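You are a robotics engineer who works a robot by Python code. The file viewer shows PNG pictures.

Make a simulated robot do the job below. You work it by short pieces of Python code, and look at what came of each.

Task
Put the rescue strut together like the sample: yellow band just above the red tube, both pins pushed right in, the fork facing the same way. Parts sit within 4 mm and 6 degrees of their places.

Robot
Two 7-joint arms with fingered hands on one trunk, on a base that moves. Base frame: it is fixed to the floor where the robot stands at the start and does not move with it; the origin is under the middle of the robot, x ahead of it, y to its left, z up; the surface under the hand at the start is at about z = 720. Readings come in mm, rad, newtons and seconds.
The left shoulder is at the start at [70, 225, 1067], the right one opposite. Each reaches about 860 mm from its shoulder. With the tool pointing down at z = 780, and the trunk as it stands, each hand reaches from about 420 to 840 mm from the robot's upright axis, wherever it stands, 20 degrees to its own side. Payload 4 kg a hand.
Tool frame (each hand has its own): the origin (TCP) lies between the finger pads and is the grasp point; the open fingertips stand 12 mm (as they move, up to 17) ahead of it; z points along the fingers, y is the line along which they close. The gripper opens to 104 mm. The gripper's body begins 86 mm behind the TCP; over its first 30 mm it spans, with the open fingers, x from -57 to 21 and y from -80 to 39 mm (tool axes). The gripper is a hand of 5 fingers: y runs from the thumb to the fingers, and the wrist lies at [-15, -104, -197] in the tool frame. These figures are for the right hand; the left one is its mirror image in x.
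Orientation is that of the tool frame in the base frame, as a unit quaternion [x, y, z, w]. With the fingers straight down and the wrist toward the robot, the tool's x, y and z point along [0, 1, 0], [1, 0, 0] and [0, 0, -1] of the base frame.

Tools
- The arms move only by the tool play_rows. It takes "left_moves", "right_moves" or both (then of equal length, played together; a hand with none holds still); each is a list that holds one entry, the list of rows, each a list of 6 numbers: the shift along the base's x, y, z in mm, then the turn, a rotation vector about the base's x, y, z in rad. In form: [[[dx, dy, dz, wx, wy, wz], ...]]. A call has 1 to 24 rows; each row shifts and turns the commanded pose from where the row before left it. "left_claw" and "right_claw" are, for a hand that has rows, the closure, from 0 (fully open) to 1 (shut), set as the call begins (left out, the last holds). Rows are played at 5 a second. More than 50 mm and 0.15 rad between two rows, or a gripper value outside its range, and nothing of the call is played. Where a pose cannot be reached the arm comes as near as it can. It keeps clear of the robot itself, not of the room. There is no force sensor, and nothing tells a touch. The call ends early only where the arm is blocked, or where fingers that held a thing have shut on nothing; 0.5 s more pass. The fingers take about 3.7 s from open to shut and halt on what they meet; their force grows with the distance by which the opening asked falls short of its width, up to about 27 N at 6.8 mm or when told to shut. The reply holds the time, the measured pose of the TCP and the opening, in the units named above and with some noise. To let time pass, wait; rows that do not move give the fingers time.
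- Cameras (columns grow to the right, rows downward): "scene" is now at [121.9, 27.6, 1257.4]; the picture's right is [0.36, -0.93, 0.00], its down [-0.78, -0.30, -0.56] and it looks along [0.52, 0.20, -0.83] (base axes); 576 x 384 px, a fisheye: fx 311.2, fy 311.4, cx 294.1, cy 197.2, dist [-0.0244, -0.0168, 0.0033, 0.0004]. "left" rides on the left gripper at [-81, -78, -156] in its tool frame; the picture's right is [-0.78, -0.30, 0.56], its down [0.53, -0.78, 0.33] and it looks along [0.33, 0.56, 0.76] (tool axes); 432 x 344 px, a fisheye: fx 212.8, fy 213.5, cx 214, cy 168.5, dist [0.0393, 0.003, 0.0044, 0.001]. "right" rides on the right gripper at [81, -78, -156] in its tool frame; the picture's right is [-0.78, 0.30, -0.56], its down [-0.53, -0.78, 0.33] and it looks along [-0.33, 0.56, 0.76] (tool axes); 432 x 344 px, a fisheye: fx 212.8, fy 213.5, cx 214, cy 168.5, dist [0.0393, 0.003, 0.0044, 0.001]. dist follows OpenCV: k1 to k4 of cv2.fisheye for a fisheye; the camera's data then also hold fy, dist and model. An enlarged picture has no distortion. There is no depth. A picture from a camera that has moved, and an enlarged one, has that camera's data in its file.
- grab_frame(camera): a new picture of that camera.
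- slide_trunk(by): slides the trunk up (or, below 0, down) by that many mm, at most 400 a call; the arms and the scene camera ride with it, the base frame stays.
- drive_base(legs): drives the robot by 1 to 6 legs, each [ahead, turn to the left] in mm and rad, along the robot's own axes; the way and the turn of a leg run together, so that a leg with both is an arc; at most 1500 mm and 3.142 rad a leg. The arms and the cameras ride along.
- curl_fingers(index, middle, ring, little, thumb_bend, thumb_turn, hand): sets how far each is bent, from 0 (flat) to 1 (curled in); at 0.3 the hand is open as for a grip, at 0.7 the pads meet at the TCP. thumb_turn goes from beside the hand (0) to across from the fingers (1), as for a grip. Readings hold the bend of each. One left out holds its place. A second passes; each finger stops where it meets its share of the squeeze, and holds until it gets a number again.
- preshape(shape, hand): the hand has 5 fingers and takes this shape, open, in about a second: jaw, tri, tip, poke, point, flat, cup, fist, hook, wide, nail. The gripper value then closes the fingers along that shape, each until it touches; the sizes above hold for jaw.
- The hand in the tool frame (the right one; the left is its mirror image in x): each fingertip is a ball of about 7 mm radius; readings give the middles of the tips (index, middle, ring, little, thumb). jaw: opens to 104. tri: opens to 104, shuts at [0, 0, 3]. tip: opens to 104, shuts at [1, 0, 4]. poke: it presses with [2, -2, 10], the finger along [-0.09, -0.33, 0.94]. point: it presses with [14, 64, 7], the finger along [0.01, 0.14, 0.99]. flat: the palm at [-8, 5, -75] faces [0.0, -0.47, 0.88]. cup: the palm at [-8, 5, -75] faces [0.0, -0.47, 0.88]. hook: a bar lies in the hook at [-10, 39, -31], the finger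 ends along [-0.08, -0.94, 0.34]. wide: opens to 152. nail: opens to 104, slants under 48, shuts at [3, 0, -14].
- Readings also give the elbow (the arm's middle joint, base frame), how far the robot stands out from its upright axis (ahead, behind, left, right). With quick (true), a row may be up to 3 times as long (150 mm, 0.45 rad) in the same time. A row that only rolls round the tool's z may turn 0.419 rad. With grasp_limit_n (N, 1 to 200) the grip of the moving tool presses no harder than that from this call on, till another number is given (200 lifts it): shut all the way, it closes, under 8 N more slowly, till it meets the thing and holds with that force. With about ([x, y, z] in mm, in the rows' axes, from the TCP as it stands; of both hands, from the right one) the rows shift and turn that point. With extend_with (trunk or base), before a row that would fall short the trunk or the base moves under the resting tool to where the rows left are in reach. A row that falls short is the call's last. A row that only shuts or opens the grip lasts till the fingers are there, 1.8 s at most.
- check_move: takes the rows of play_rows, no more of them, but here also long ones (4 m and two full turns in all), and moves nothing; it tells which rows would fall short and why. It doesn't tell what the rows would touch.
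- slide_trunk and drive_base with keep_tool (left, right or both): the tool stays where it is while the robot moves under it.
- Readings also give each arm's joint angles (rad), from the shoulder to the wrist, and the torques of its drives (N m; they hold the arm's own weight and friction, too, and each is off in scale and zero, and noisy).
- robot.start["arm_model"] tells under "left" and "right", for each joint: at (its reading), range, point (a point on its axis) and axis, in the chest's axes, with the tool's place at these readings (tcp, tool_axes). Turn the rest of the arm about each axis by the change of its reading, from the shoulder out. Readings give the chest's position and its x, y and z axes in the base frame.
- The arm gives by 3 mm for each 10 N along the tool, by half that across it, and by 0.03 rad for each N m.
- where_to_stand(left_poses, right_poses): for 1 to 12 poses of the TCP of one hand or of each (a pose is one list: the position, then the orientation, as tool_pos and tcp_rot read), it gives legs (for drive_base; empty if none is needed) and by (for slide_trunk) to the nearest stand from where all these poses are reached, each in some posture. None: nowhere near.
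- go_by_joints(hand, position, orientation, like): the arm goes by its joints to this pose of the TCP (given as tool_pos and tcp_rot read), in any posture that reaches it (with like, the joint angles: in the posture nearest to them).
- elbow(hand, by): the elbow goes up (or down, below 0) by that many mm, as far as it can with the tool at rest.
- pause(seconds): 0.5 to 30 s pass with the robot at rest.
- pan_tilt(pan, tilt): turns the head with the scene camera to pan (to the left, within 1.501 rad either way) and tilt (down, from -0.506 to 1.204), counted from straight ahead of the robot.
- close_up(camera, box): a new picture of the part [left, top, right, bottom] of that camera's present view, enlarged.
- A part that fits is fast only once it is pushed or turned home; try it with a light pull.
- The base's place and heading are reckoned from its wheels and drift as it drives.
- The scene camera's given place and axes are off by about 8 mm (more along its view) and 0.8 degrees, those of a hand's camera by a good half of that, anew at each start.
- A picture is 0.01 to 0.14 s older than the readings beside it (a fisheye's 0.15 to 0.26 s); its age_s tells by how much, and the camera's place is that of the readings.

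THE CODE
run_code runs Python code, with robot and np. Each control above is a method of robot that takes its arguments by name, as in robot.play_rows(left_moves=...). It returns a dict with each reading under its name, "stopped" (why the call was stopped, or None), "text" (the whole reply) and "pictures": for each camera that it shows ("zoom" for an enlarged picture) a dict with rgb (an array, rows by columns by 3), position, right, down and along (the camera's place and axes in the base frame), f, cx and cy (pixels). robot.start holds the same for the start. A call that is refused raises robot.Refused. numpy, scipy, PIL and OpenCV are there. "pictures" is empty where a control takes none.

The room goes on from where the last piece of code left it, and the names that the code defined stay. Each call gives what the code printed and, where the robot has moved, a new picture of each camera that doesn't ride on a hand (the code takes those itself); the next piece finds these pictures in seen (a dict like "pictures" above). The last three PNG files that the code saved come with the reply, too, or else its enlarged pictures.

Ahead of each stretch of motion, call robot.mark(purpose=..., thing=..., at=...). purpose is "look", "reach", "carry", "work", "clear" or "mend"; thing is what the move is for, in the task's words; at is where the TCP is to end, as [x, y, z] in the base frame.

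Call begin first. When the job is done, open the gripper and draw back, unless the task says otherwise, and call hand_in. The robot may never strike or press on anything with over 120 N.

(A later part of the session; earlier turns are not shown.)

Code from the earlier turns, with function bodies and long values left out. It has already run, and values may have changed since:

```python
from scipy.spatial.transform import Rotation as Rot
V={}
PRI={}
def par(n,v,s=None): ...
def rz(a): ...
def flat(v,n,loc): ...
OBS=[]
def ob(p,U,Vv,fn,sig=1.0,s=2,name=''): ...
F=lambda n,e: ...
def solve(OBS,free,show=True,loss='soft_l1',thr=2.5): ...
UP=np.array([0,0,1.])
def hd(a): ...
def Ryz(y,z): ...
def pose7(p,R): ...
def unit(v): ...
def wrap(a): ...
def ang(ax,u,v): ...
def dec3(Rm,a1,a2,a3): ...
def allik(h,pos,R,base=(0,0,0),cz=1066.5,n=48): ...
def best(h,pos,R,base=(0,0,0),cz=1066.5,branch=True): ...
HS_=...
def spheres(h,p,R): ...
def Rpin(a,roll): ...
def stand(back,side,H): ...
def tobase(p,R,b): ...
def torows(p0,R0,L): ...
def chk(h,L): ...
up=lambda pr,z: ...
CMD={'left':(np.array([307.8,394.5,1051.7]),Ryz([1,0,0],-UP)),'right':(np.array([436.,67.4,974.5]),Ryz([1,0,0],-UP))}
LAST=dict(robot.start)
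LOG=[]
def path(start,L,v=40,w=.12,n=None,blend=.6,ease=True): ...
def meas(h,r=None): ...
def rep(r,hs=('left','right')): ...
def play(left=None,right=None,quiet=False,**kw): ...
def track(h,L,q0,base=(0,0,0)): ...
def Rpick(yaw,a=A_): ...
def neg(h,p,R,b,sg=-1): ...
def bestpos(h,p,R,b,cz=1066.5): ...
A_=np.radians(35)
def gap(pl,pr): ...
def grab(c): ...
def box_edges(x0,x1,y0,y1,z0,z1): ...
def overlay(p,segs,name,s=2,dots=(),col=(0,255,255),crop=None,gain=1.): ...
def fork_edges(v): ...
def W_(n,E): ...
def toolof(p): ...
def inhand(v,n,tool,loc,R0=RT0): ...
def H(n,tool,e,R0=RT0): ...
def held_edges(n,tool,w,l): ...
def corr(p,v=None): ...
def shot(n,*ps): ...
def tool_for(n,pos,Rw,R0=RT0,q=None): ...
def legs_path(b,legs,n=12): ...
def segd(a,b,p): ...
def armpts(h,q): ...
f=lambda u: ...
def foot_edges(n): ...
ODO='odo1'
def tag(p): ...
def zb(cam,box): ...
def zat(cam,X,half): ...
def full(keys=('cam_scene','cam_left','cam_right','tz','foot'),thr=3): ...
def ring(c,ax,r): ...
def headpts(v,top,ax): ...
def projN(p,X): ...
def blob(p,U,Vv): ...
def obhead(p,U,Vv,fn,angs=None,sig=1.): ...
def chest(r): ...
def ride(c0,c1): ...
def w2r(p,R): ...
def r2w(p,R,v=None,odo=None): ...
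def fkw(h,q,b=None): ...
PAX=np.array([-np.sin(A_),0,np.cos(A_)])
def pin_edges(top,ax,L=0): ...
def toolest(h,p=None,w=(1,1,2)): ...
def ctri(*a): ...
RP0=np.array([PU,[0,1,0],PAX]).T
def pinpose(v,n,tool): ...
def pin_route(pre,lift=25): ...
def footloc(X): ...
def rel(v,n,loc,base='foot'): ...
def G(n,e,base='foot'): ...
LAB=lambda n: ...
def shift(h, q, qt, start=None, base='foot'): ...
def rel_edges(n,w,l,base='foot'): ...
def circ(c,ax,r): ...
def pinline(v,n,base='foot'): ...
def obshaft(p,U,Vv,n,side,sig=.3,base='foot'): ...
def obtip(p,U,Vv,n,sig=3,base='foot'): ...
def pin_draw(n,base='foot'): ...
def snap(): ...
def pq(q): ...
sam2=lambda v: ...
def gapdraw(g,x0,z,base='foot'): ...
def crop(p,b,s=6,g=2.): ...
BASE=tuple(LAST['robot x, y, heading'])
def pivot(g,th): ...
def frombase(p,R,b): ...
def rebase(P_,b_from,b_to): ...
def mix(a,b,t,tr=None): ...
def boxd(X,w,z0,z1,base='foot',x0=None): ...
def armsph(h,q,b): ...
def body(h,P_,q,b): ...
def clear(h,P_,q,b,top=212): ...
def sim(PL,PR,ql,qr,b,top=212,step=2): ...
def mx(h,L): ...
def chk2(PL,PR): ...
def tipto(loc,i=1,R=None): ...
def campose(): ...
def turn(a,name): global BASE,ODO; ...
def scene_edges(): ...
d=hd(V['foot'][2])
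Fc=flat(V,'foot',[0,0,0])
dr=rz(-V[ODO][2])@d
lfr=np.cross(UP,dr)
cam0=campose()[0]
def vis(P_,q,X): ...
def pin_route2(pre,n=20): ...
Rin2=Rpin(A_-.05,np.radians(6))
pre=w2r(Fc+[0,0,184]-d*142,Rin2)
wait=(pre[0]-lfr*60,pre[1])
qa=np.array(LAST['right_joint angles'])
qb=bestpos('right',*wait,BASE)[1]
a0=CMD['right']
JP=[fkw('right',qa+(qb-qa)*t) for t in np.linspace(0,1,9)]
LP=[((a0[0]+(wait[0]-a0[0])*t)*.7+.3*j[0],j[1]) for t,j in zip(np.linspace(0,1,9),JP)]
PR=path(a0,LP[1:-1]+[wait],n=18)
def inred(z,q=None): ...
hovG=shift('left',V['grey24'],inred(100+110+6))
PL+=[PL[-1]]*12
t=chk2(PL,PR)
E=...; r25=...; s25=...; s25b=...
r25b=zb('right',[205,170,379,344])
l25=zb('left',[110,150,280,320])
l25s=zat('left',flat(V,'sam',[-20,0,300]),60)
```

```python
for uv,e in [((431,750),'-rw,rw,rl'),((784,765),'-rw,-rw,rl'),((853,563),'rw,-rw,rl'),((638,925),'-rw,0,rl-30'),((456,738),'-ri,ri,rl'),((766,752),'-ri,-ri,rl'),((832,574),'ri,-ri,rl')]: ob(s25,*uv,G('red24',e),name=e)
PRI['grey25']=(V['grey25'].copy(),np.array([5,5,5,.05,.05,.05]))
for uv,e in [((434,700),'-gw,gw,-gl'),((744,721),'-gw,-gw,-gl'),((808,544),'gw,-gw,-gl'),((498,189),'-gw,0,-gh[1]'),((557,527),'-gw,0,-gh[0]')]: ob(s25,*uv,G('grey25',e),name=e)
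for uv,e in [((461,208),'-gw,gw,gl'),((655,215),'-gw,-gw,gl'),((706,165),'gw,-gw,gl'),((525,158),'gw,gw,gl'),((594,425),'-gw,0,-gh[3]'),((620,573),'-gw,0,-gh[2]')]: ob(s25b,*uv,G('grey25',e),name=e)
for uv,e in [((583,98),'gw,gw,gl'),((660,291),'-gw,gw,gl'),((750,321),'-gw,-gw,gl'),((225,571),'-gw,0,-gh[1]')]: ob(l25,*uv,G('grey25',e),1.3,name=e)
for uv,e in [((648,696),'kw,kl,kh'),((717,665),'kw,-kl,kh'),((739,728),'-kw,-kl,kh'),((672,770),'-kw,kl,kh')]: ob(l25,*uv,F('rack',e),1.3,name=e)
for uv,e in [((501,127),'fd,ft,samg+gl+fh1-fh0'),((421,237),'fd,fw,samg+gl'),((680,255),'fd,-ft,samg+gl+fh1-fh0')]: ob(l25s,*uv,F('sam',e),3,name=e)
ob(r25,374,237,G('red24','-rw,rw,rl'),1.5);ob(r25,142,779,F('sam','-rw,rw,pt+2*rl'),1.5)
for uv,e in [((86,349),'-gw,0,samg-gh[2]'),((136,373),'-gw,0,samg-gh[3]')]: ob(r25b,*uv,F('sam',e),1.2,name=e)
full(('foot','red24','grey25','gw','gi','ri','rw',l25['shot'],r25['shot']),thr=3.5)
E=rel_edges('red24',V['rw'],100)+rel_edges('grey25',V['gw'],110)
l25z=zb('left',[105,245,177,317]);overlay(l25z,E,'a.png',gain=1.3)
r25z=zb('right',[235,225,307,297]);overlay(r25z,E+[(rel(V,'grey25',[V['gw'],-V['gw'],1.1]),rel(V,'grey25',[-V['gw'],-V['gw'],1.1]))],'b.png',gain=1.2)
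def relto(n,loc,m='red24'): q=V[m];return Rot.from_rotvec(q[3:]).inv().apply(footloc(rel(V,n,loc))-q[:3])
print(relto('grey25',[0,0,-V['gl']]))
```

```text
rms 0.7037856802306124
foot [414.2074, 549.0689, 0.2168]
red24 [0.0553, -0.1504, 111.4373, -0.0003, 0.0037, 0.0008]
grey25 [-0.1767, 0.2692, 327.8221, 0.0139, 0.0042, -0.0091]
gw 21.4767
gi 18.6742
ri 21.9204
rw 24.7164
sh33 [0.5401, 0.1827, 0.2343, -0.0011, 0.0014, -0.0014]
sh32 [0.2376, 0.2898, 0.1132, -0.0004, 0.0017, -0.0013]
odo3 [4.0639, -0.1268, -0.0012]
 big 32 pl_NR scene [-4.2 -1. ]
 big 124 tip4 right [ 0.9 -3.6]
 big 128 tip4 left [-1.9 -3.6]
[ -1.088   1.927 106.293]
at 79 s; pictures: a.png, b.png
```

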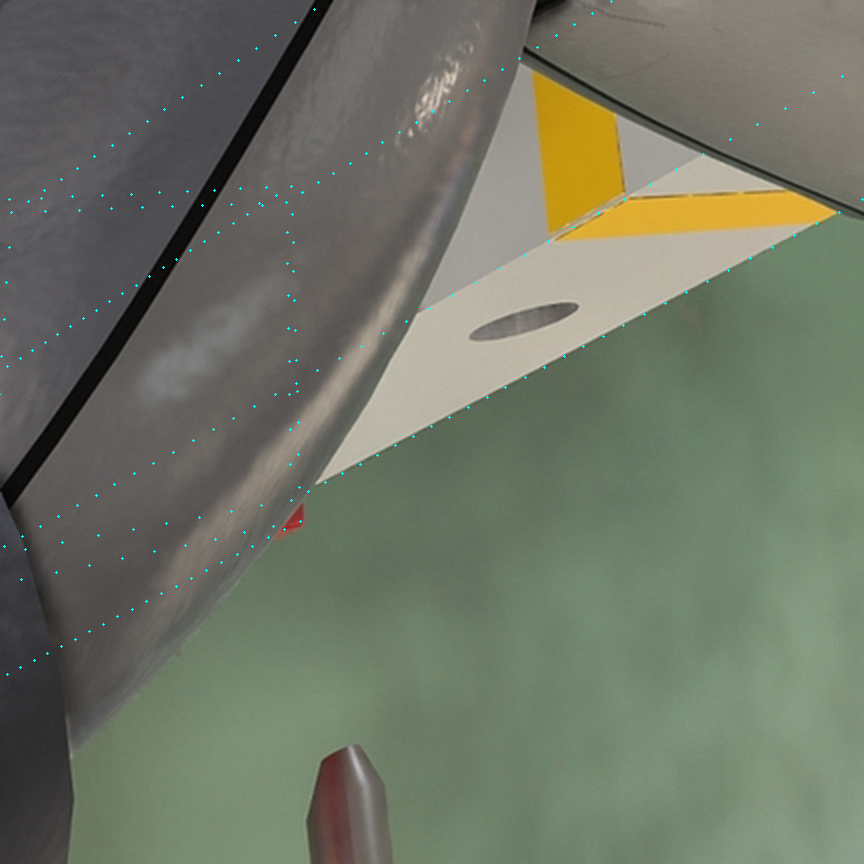

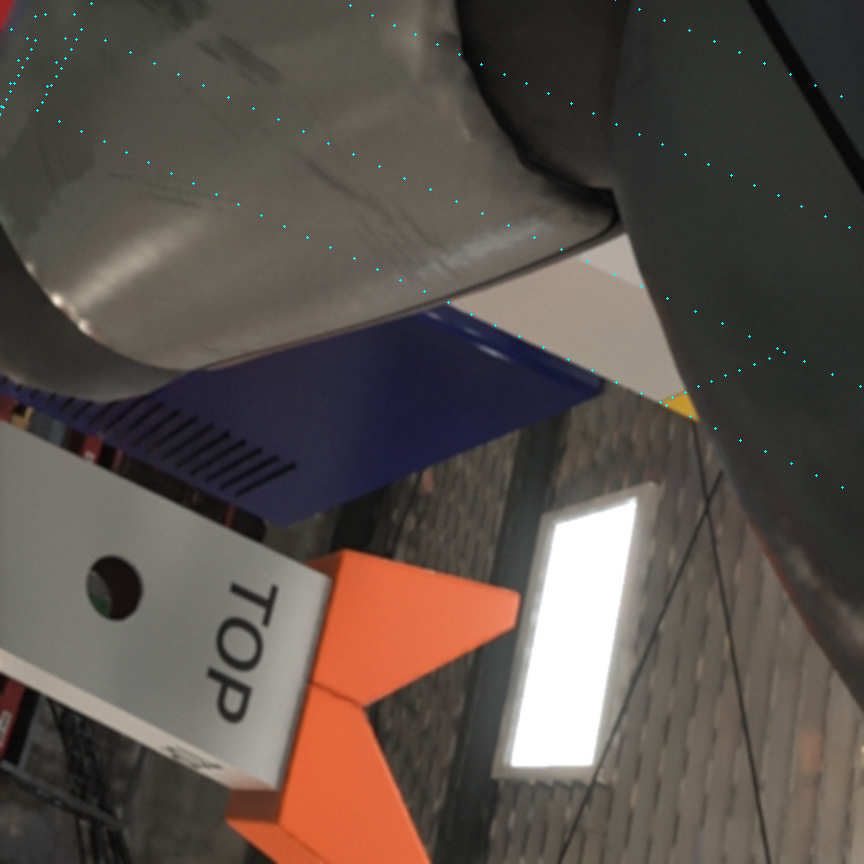

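```python
ob(l25z,304,529,G('red24','-rw,-rw,rl'),1.3);ob(l25z,524,321,G('grey25','-gw,0,-gh[1]'));ob(r25z,661,404,G('grey25','gw,-gw,-gb[0]'),1.5)
full(('red24','grey25'),thr=4.5);print(relto('grey25',[0,0,-V['gl']]))
tg=shift('left',V['grey25'],inred(211.5))
r=play(left=path(CMD['left'],[tg],n=3))
par('grey26',inred(211.5),[1,1,.5,.005,.005,.01])
E=rel_edges('red24',V['rw'],100)+rel_edges('grey26',V['gw'],110)
s26=zat('scene',flat(V,'foot',[-10,0,225]),40);l26=zb('left',[105,245,177,317])
overlay(s26,[],'a.png',gain=1.2);overlay(l26,E,'b.png',gain=1.2)
overlay(s26,E,'c.png',s=4,crop=(780,1000,1780,1700),gain=1.3)
```

```text
rms 0.7076179146433333
red24 [-0.2584, -0.3221, 111.9678, 0.0002, 0.0011, -0.0005]
grey25 [0.1678, 0.357, 327.7189, 0.0142, 0.0033, -0.0103]
odo3 [4.0329, -0.0698, -0.0013]
[ -0.053   2.263 105.62 ]
left t 80.2 pos [ 411.   553.5 1128.7] err [-1.1  1.1  1.8] [0.004 0.005 0.002] open 33.4 q [ 1.98  0.74 -2.06  1.5   0.65  0.52  2.76]
at 80 s; pictures: scene, a.png, b.png, c.png
```

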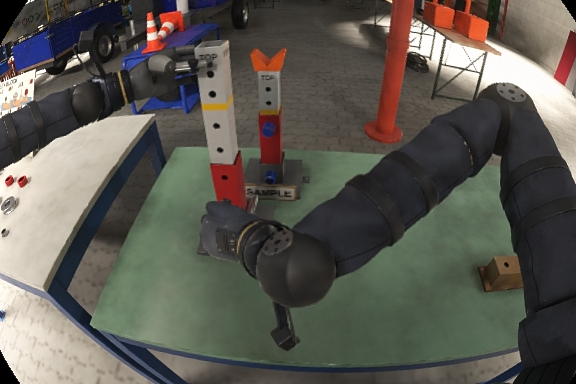

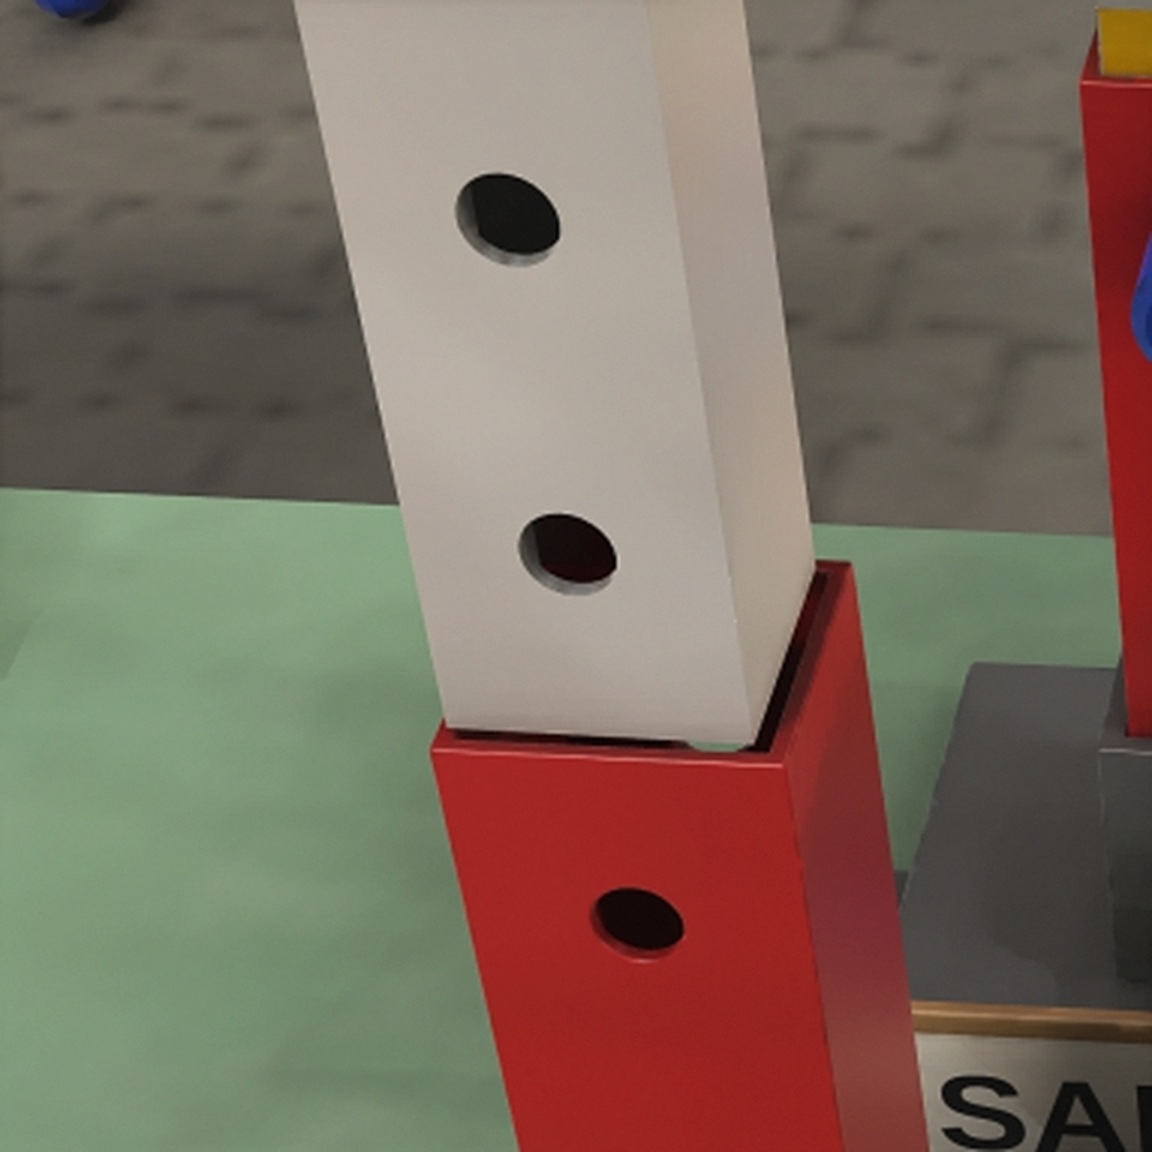

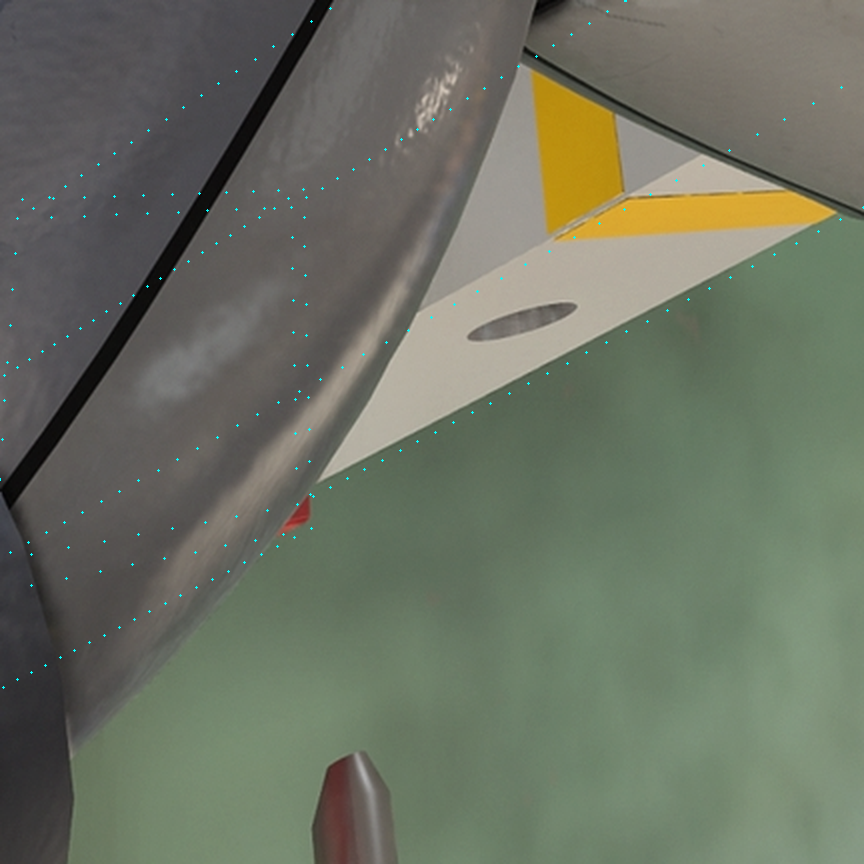

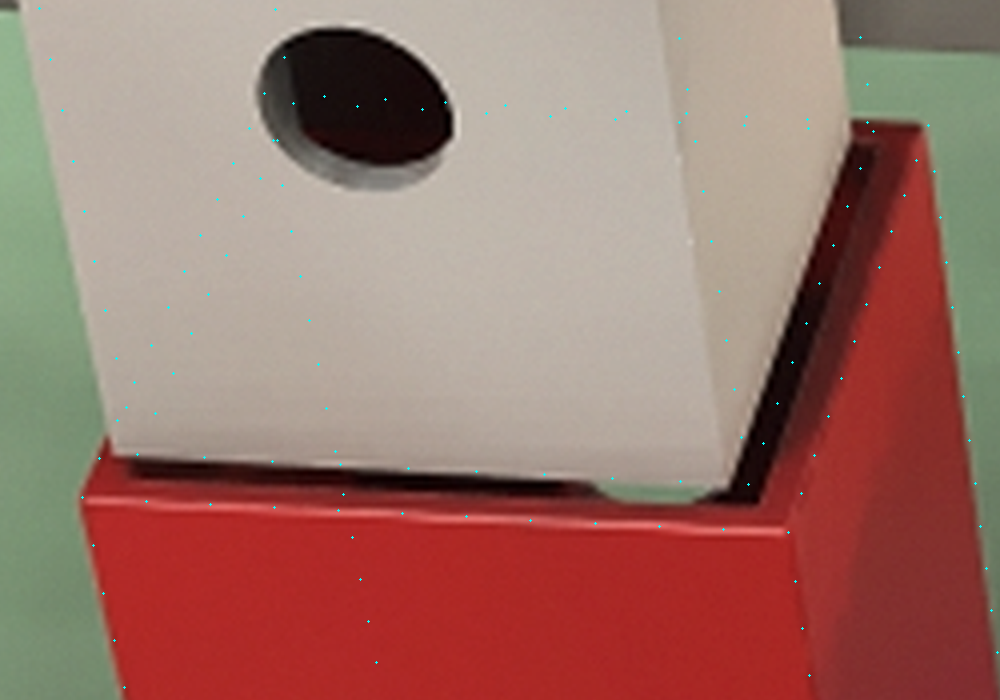

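```python
c=CMD['left'];c=(c[0]-lfr*1.15,c[1])
r=play(left=[c,up(c,-.5),up(c,-2),up(c,-4),up(c,-6)]);print(r['left_joint torques'],LOG[-2]['left_joint torques'])
s27=zat('scene',flat(V,'foot',[-10,0,225]),40);l27=zb('left',[105,245,177,317])
overlay(s27,[],'a.png',gain=1.2);overlay(l27,[],'b.png',gain=1.2)
```

```text
left t 81.7 pos [ 410.8  552.8 1123.4] err [-1.5  1.5  2.5] [-0.004  0.004  0.002] open 33.4 q [ 1.96  0.75 -2.05  1.51  0.66  0.52  2.74]
[24.16, -2.11, 5.71, -2.35, 0.97, 0.87, 0.05] [24.42, -1.89, 5.69, -2.22, 0.94, 0.79, 0.04]
at 82 s; pictures: scene, a.png, b.png
```

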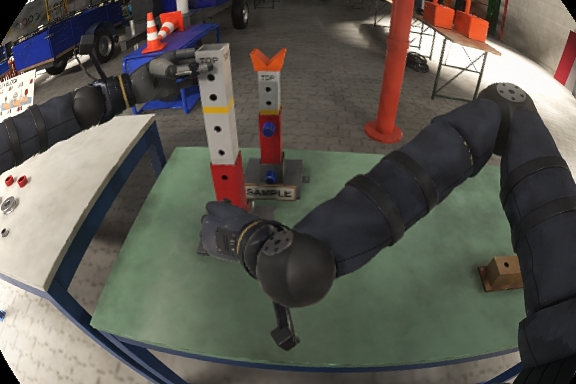

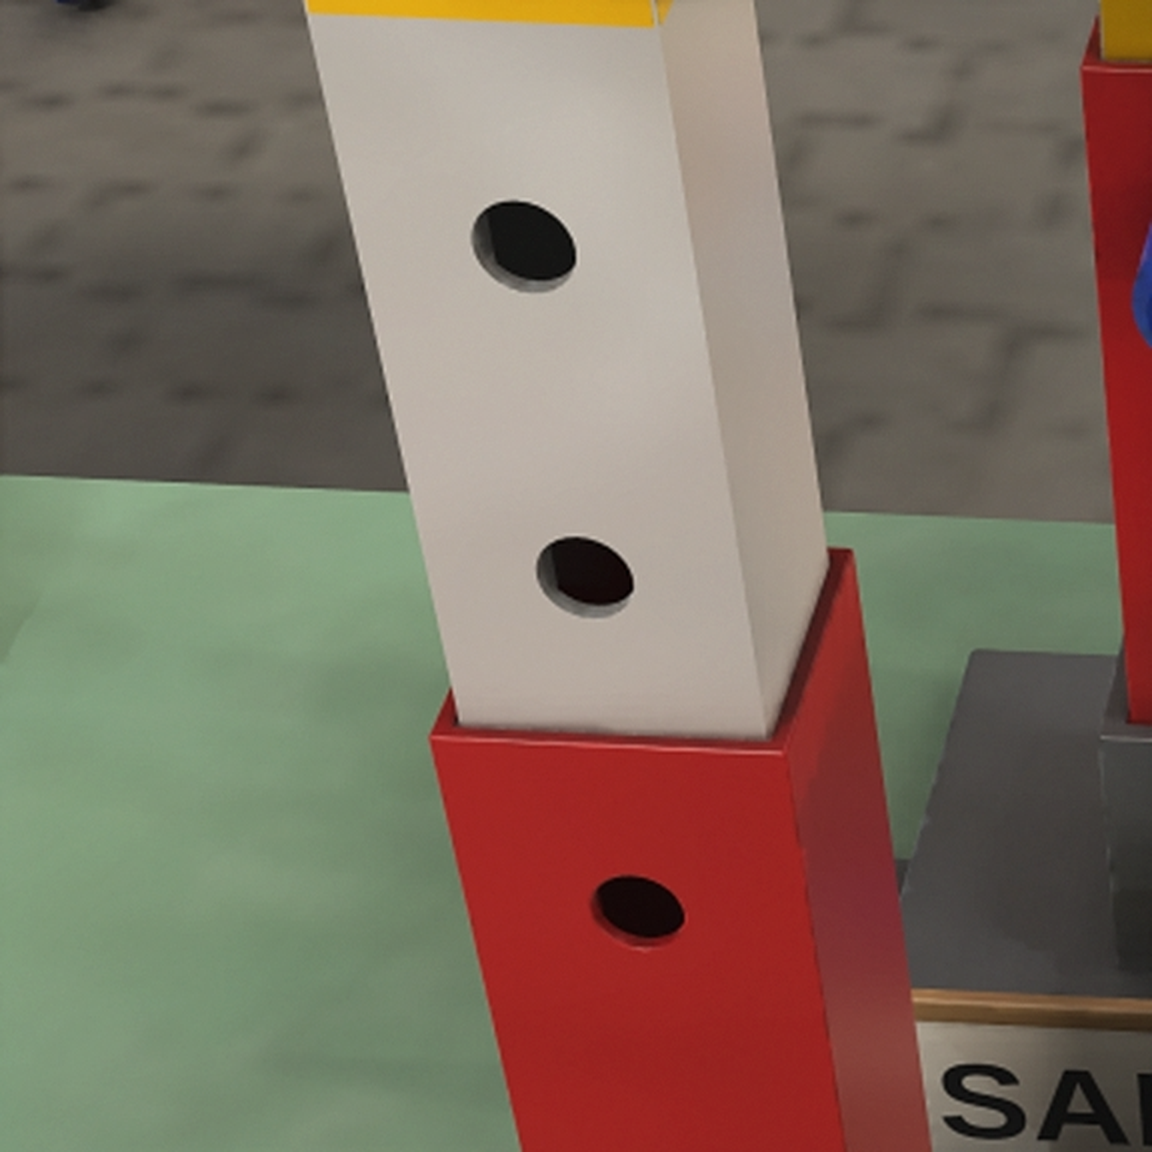

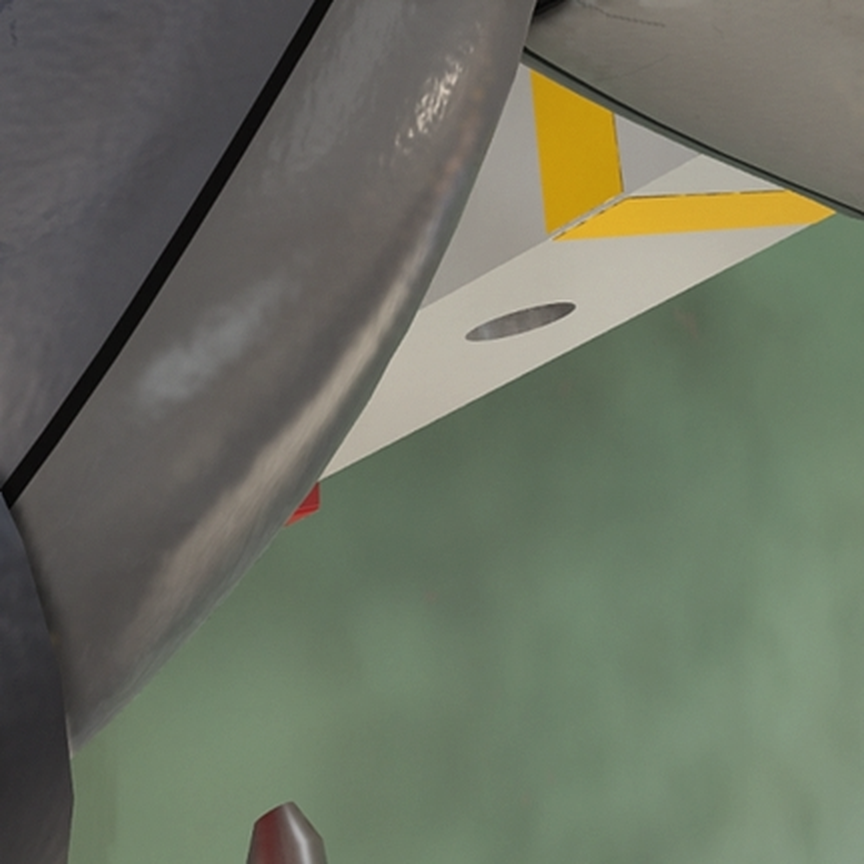

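```python
for r_ in LOG[-4:]: print(r_['time'],r_['right_opening'],r_['right_fingertips'][:2],r_['right_fingertips'][4],r_['right_bend'],r_['right_tool_pos'],r_['right_shape'])
r27=zb('right',[160,165,270,275]);overlay(r27,[],'a.png',gain=1.5)
s27p=zat('scene',flat(V,'foot',[-80,-60,175]),40);overlay(s27p,[],'b.png',gain=1.4)
l27p=zb('left',[80,260,164,344]);overlay(l27p,[],'c.png',gain=1.3)
```

```text
74.4 16.7 [[8.1, 17.2, 4.3], [-8.2, 15.7, 3.4]] [0.3, -18.2, 3.5] [0.62, 0.65, 1.0, 1.0, 0.62, 1.0] [574.7, 220.9, 906.9] tri
79.1 15.8 [[10.3, 17.9, 4.4], [-8.9, 14.6, 3.2]] [0.3, -18.2, 3.5] [0.62, 0.65, 1.0, 1.0, 0.62, 1.0] [283.5, 459.0, 906.7] tri
80.2 15.0 [[13.4, 15.9, 4.1], [-8.2, 13.1, 2.9]] [1.7, -18.1, 2.9] [0.62, 0.66, 1.0, 1.0, 0.62, 1.0] [283.6, 459.1, 906.9] tri
81.7 13.9 [[11.3, 21.7, 5.4], [-10.1, 1.9, -3.6]] [4.5, -14.4, 2.0] [0.57, 0.74, 1.0, 1.0, 0.64, 0.99] [283.5, 459.2, 906.9] tri
at 82 s; pictures: a.png, b.png, c.png
```

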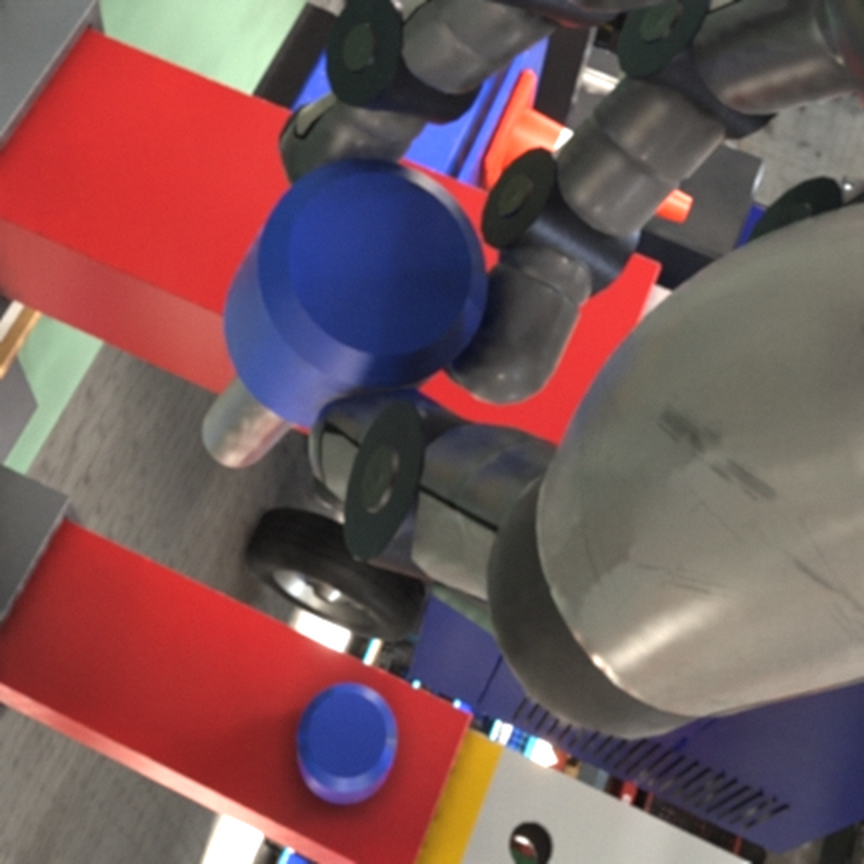

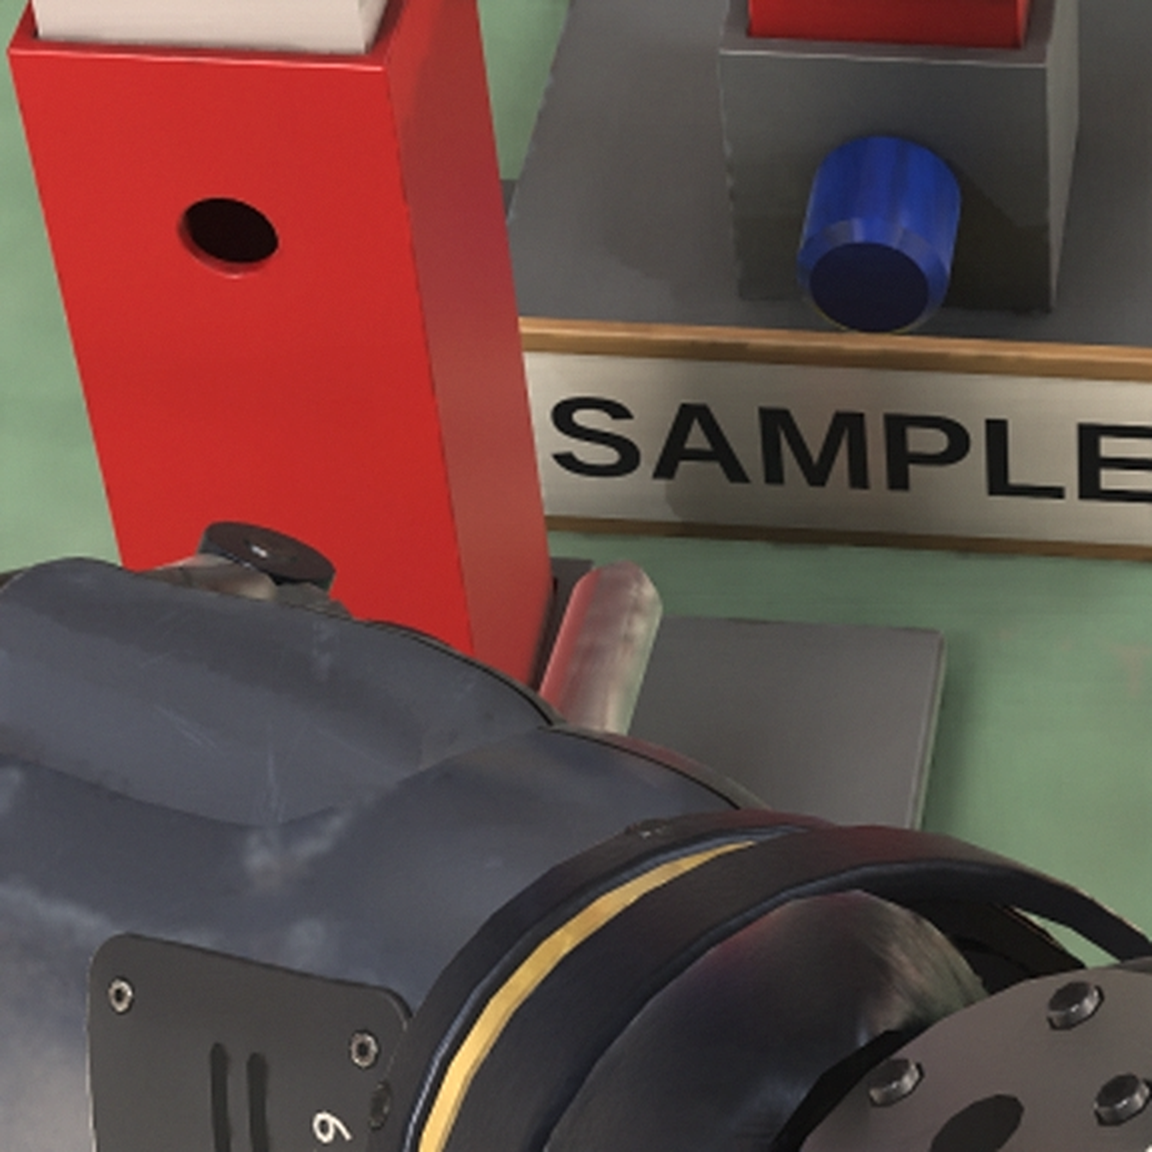

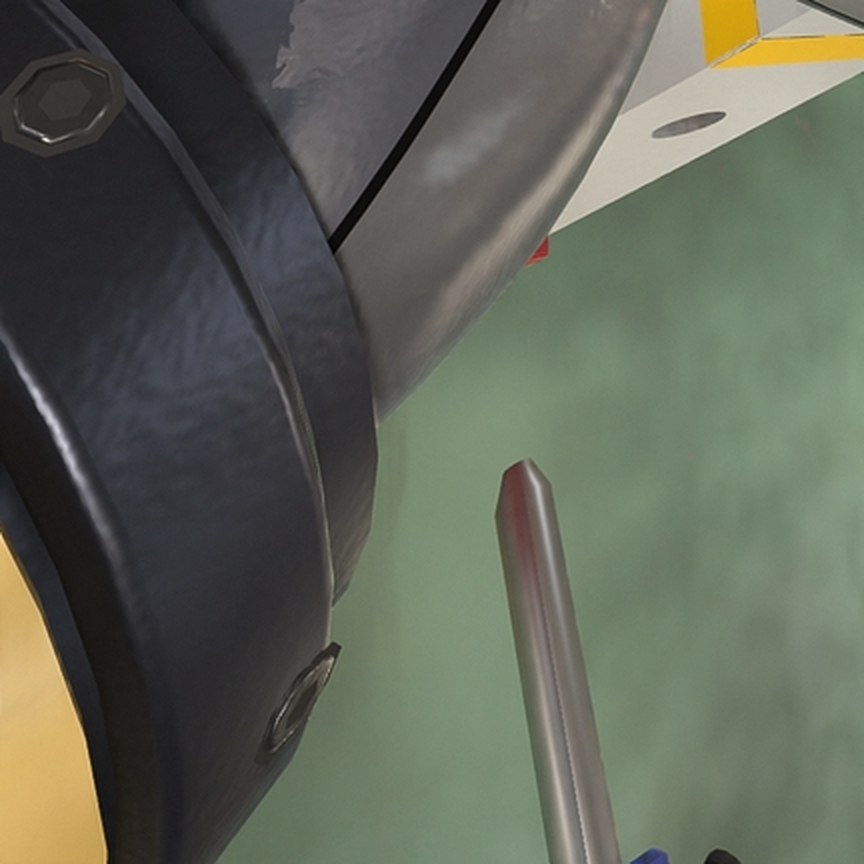

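```python
par('p27',[-55,-65,150,-.1,-.3],[20,20,20,.3,.3])
ob(l27p,547,257,G('red24','-rw,-rw,rl'),1.3);ob(r27,661,263,G('red24','-rw,rw,rl'),1.5);ob(r27,473,716,F('sam','-rw,rw,pt+2*rl'),1.5)
solve(OBS[-3:],[l27p['shot'],r27['shot']],show=False)
def headfn(n): return lambda v:(pinline(v,n)[0]-pinline(v,n)[1]*v['plen'],pinline(v,n)[1])
O=[obshaft(s27p,*uv,'p27',sd) for uv,sd in [((578,588),-1),((539,690),-1),((661,612),1),((628,735),1)]]
O+=[obshaft(l27p,*uv,'p27',sd) for uv,sd in [((495,516),-1),((549,860),-1),((554,492),1),((621,860),1)]]
O+=[obtip(l27p,518,466,'p27'),obtip(s27p,622,575,'p27'),obhead(r27,370,270,headfn('p27'),angs=[0,135,150,180,210,240,270,300,330],sig=2)]
s=solve(O,['p27','plen'])
Tw=r2w(*toolest('right'));top,ax=headfn('p27')(V);a_=Tw[1].T@(top-Tw[0]);b_=Tw[1].T@ax
print('in tool (u,y,along)',RP0.T@a_,RP0.T@b_)
for i in (0,1,4):
    f_=np.array(LAST['right_fingertips'][i])-a_;print(i,'along',f_@b_,'radial',RP0.T@(f_-(f_@b_)*b_),np.linalg.norm(f_-(f_@b_)*b_))
overlay(l27,pin_draw('p27'),'a.png');overlay(r27,pin_draw('p27'),'b.png',gain=1.5)
```

```text
rms 2.0090289877864818
p27 [-56.37  -56.85  153.151   0.048  -0.238] +- [0.647 0.283 0.645 0.008 0.006]
plen 106.7881 +- [1.808]
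 big 1 shaft scene [-5.2]
 big 2 shaft scene [3.3]
 big 4 shaft left [-3.3]
 big 5 shaft left [-4.7]
 big 6 shaft left [4.]
 big 10 head right [-2.9 -0.3 -0.3 -0.1  0.2 -0.7 -0.7  0.9  0.8]
in tool (u,y,along) [  5.118  -0.992 -18.092] [0.283 0.073 0.956]
0 along 19.029469468094806 radial [ 1.856 21.31  -2.167] 21.49983047163073
1 along 15.864718123600742 radial [-19.942   1.74    5.762] 20.830222328748402
4 along 15.347540734814386 radial [ -4.624 -14.523   2.47 ] 15.439944844173336
at 82 s; pictures: a.png, b.png
```

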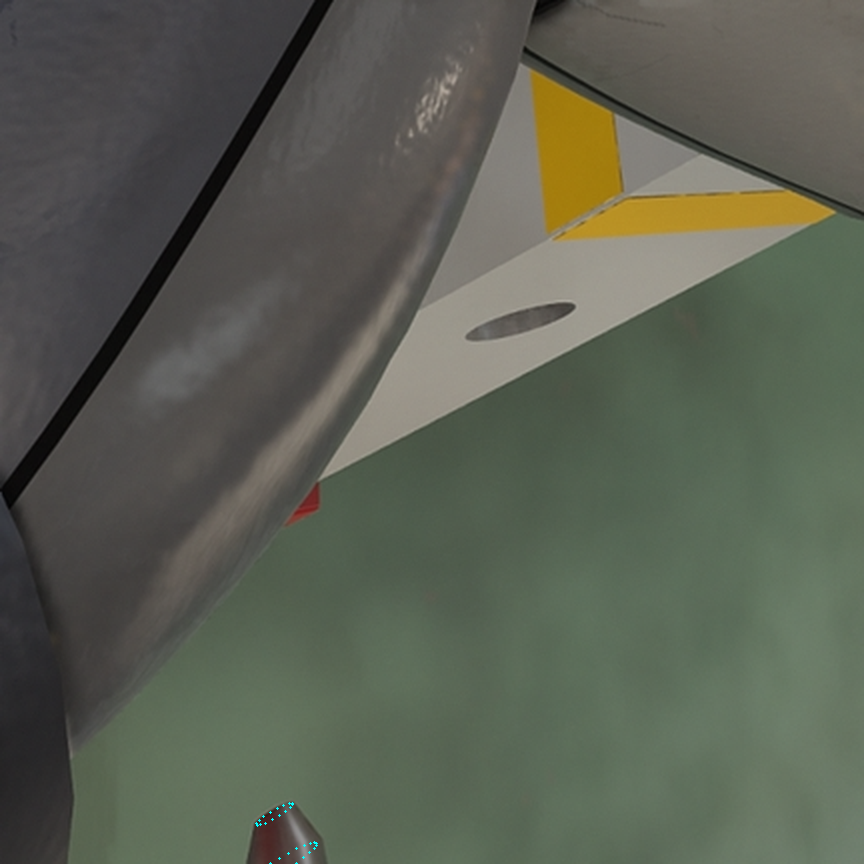

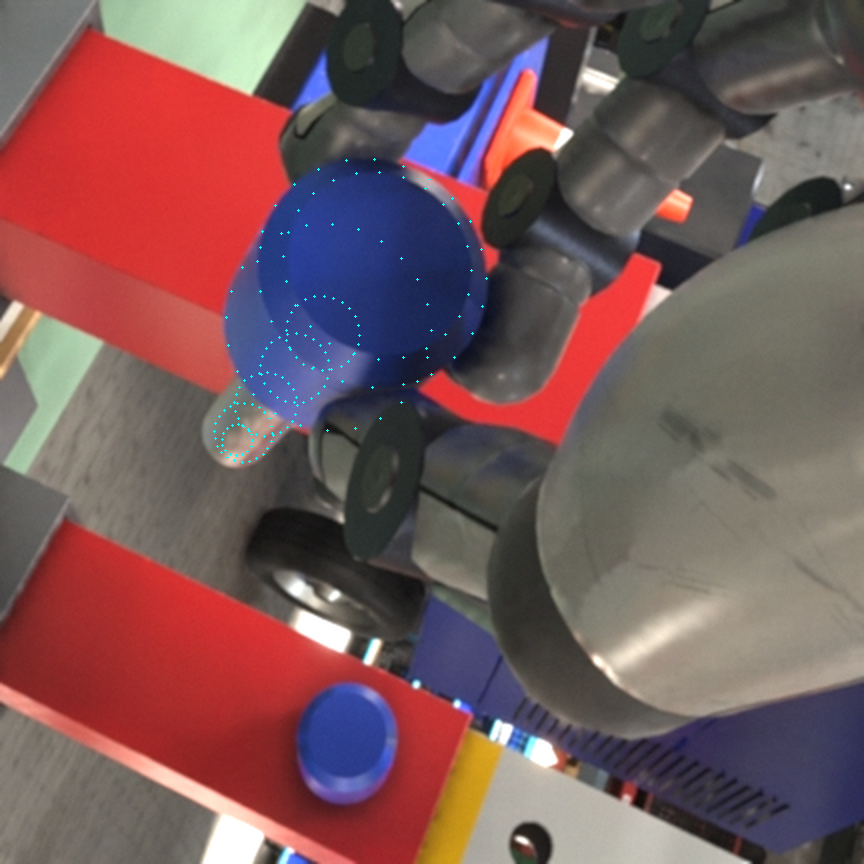

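```python
c=CMD['left']
robot.mark(purpose='carry',thing='grey tube with the yellow band',at=up(c,-105.5)[0].tolist())
r=play(left=[up(c,-z) for z in (5,14,28,45,62,78,92,101,105.3)]);print(r['left_joint torques'],r['left_fingertips'])
print(r['time'],r['right_opening'],r['right_fingertips'][:2],r['right_fingertips'][4],r['right_bend'])
r28=zb('right',[160,165,270,275]);overlay(r28,[],'a.png',gain=1.5)
s28=zat('scene',flat(V,'foot',[-45,-30,180]),45);overlay(s28,[],'b.png',gain=1.4)
l28=zb('left',[120,224,240,344]);overlay(l28,[],'c.png',gain=1.3)
```

```text
left t 83.9 pos [ 411.5  552.7 1015.9] err [-0.8  1.4  0.3] [-0.004  0.004  0.002] open 33.0 q [ 1.68  0.76 -1.95  1.49  0.68  0.54  2.5 ]
[24.56, -1.4, 5.84, -0.82, 0.91, 1.35, 0.05] [[-7.4, 24.2, 3.6], [11.2, 23.4, 2.9], [27.3, 23.9, -0.3], [41.7, 39.7, -11.1], [-1.6, -28.0, 3.2]]
83.9 12.6 [[12.3, 22.8, 4.4], [-9.8, 4.9, 0.2]] [2.6, -11.2, 2.0] [0.56, 0.72, 1.0, 1.0, 0.65, 1.0]
at 84 s; pictures: scene, a.png, b.png, c.png
```

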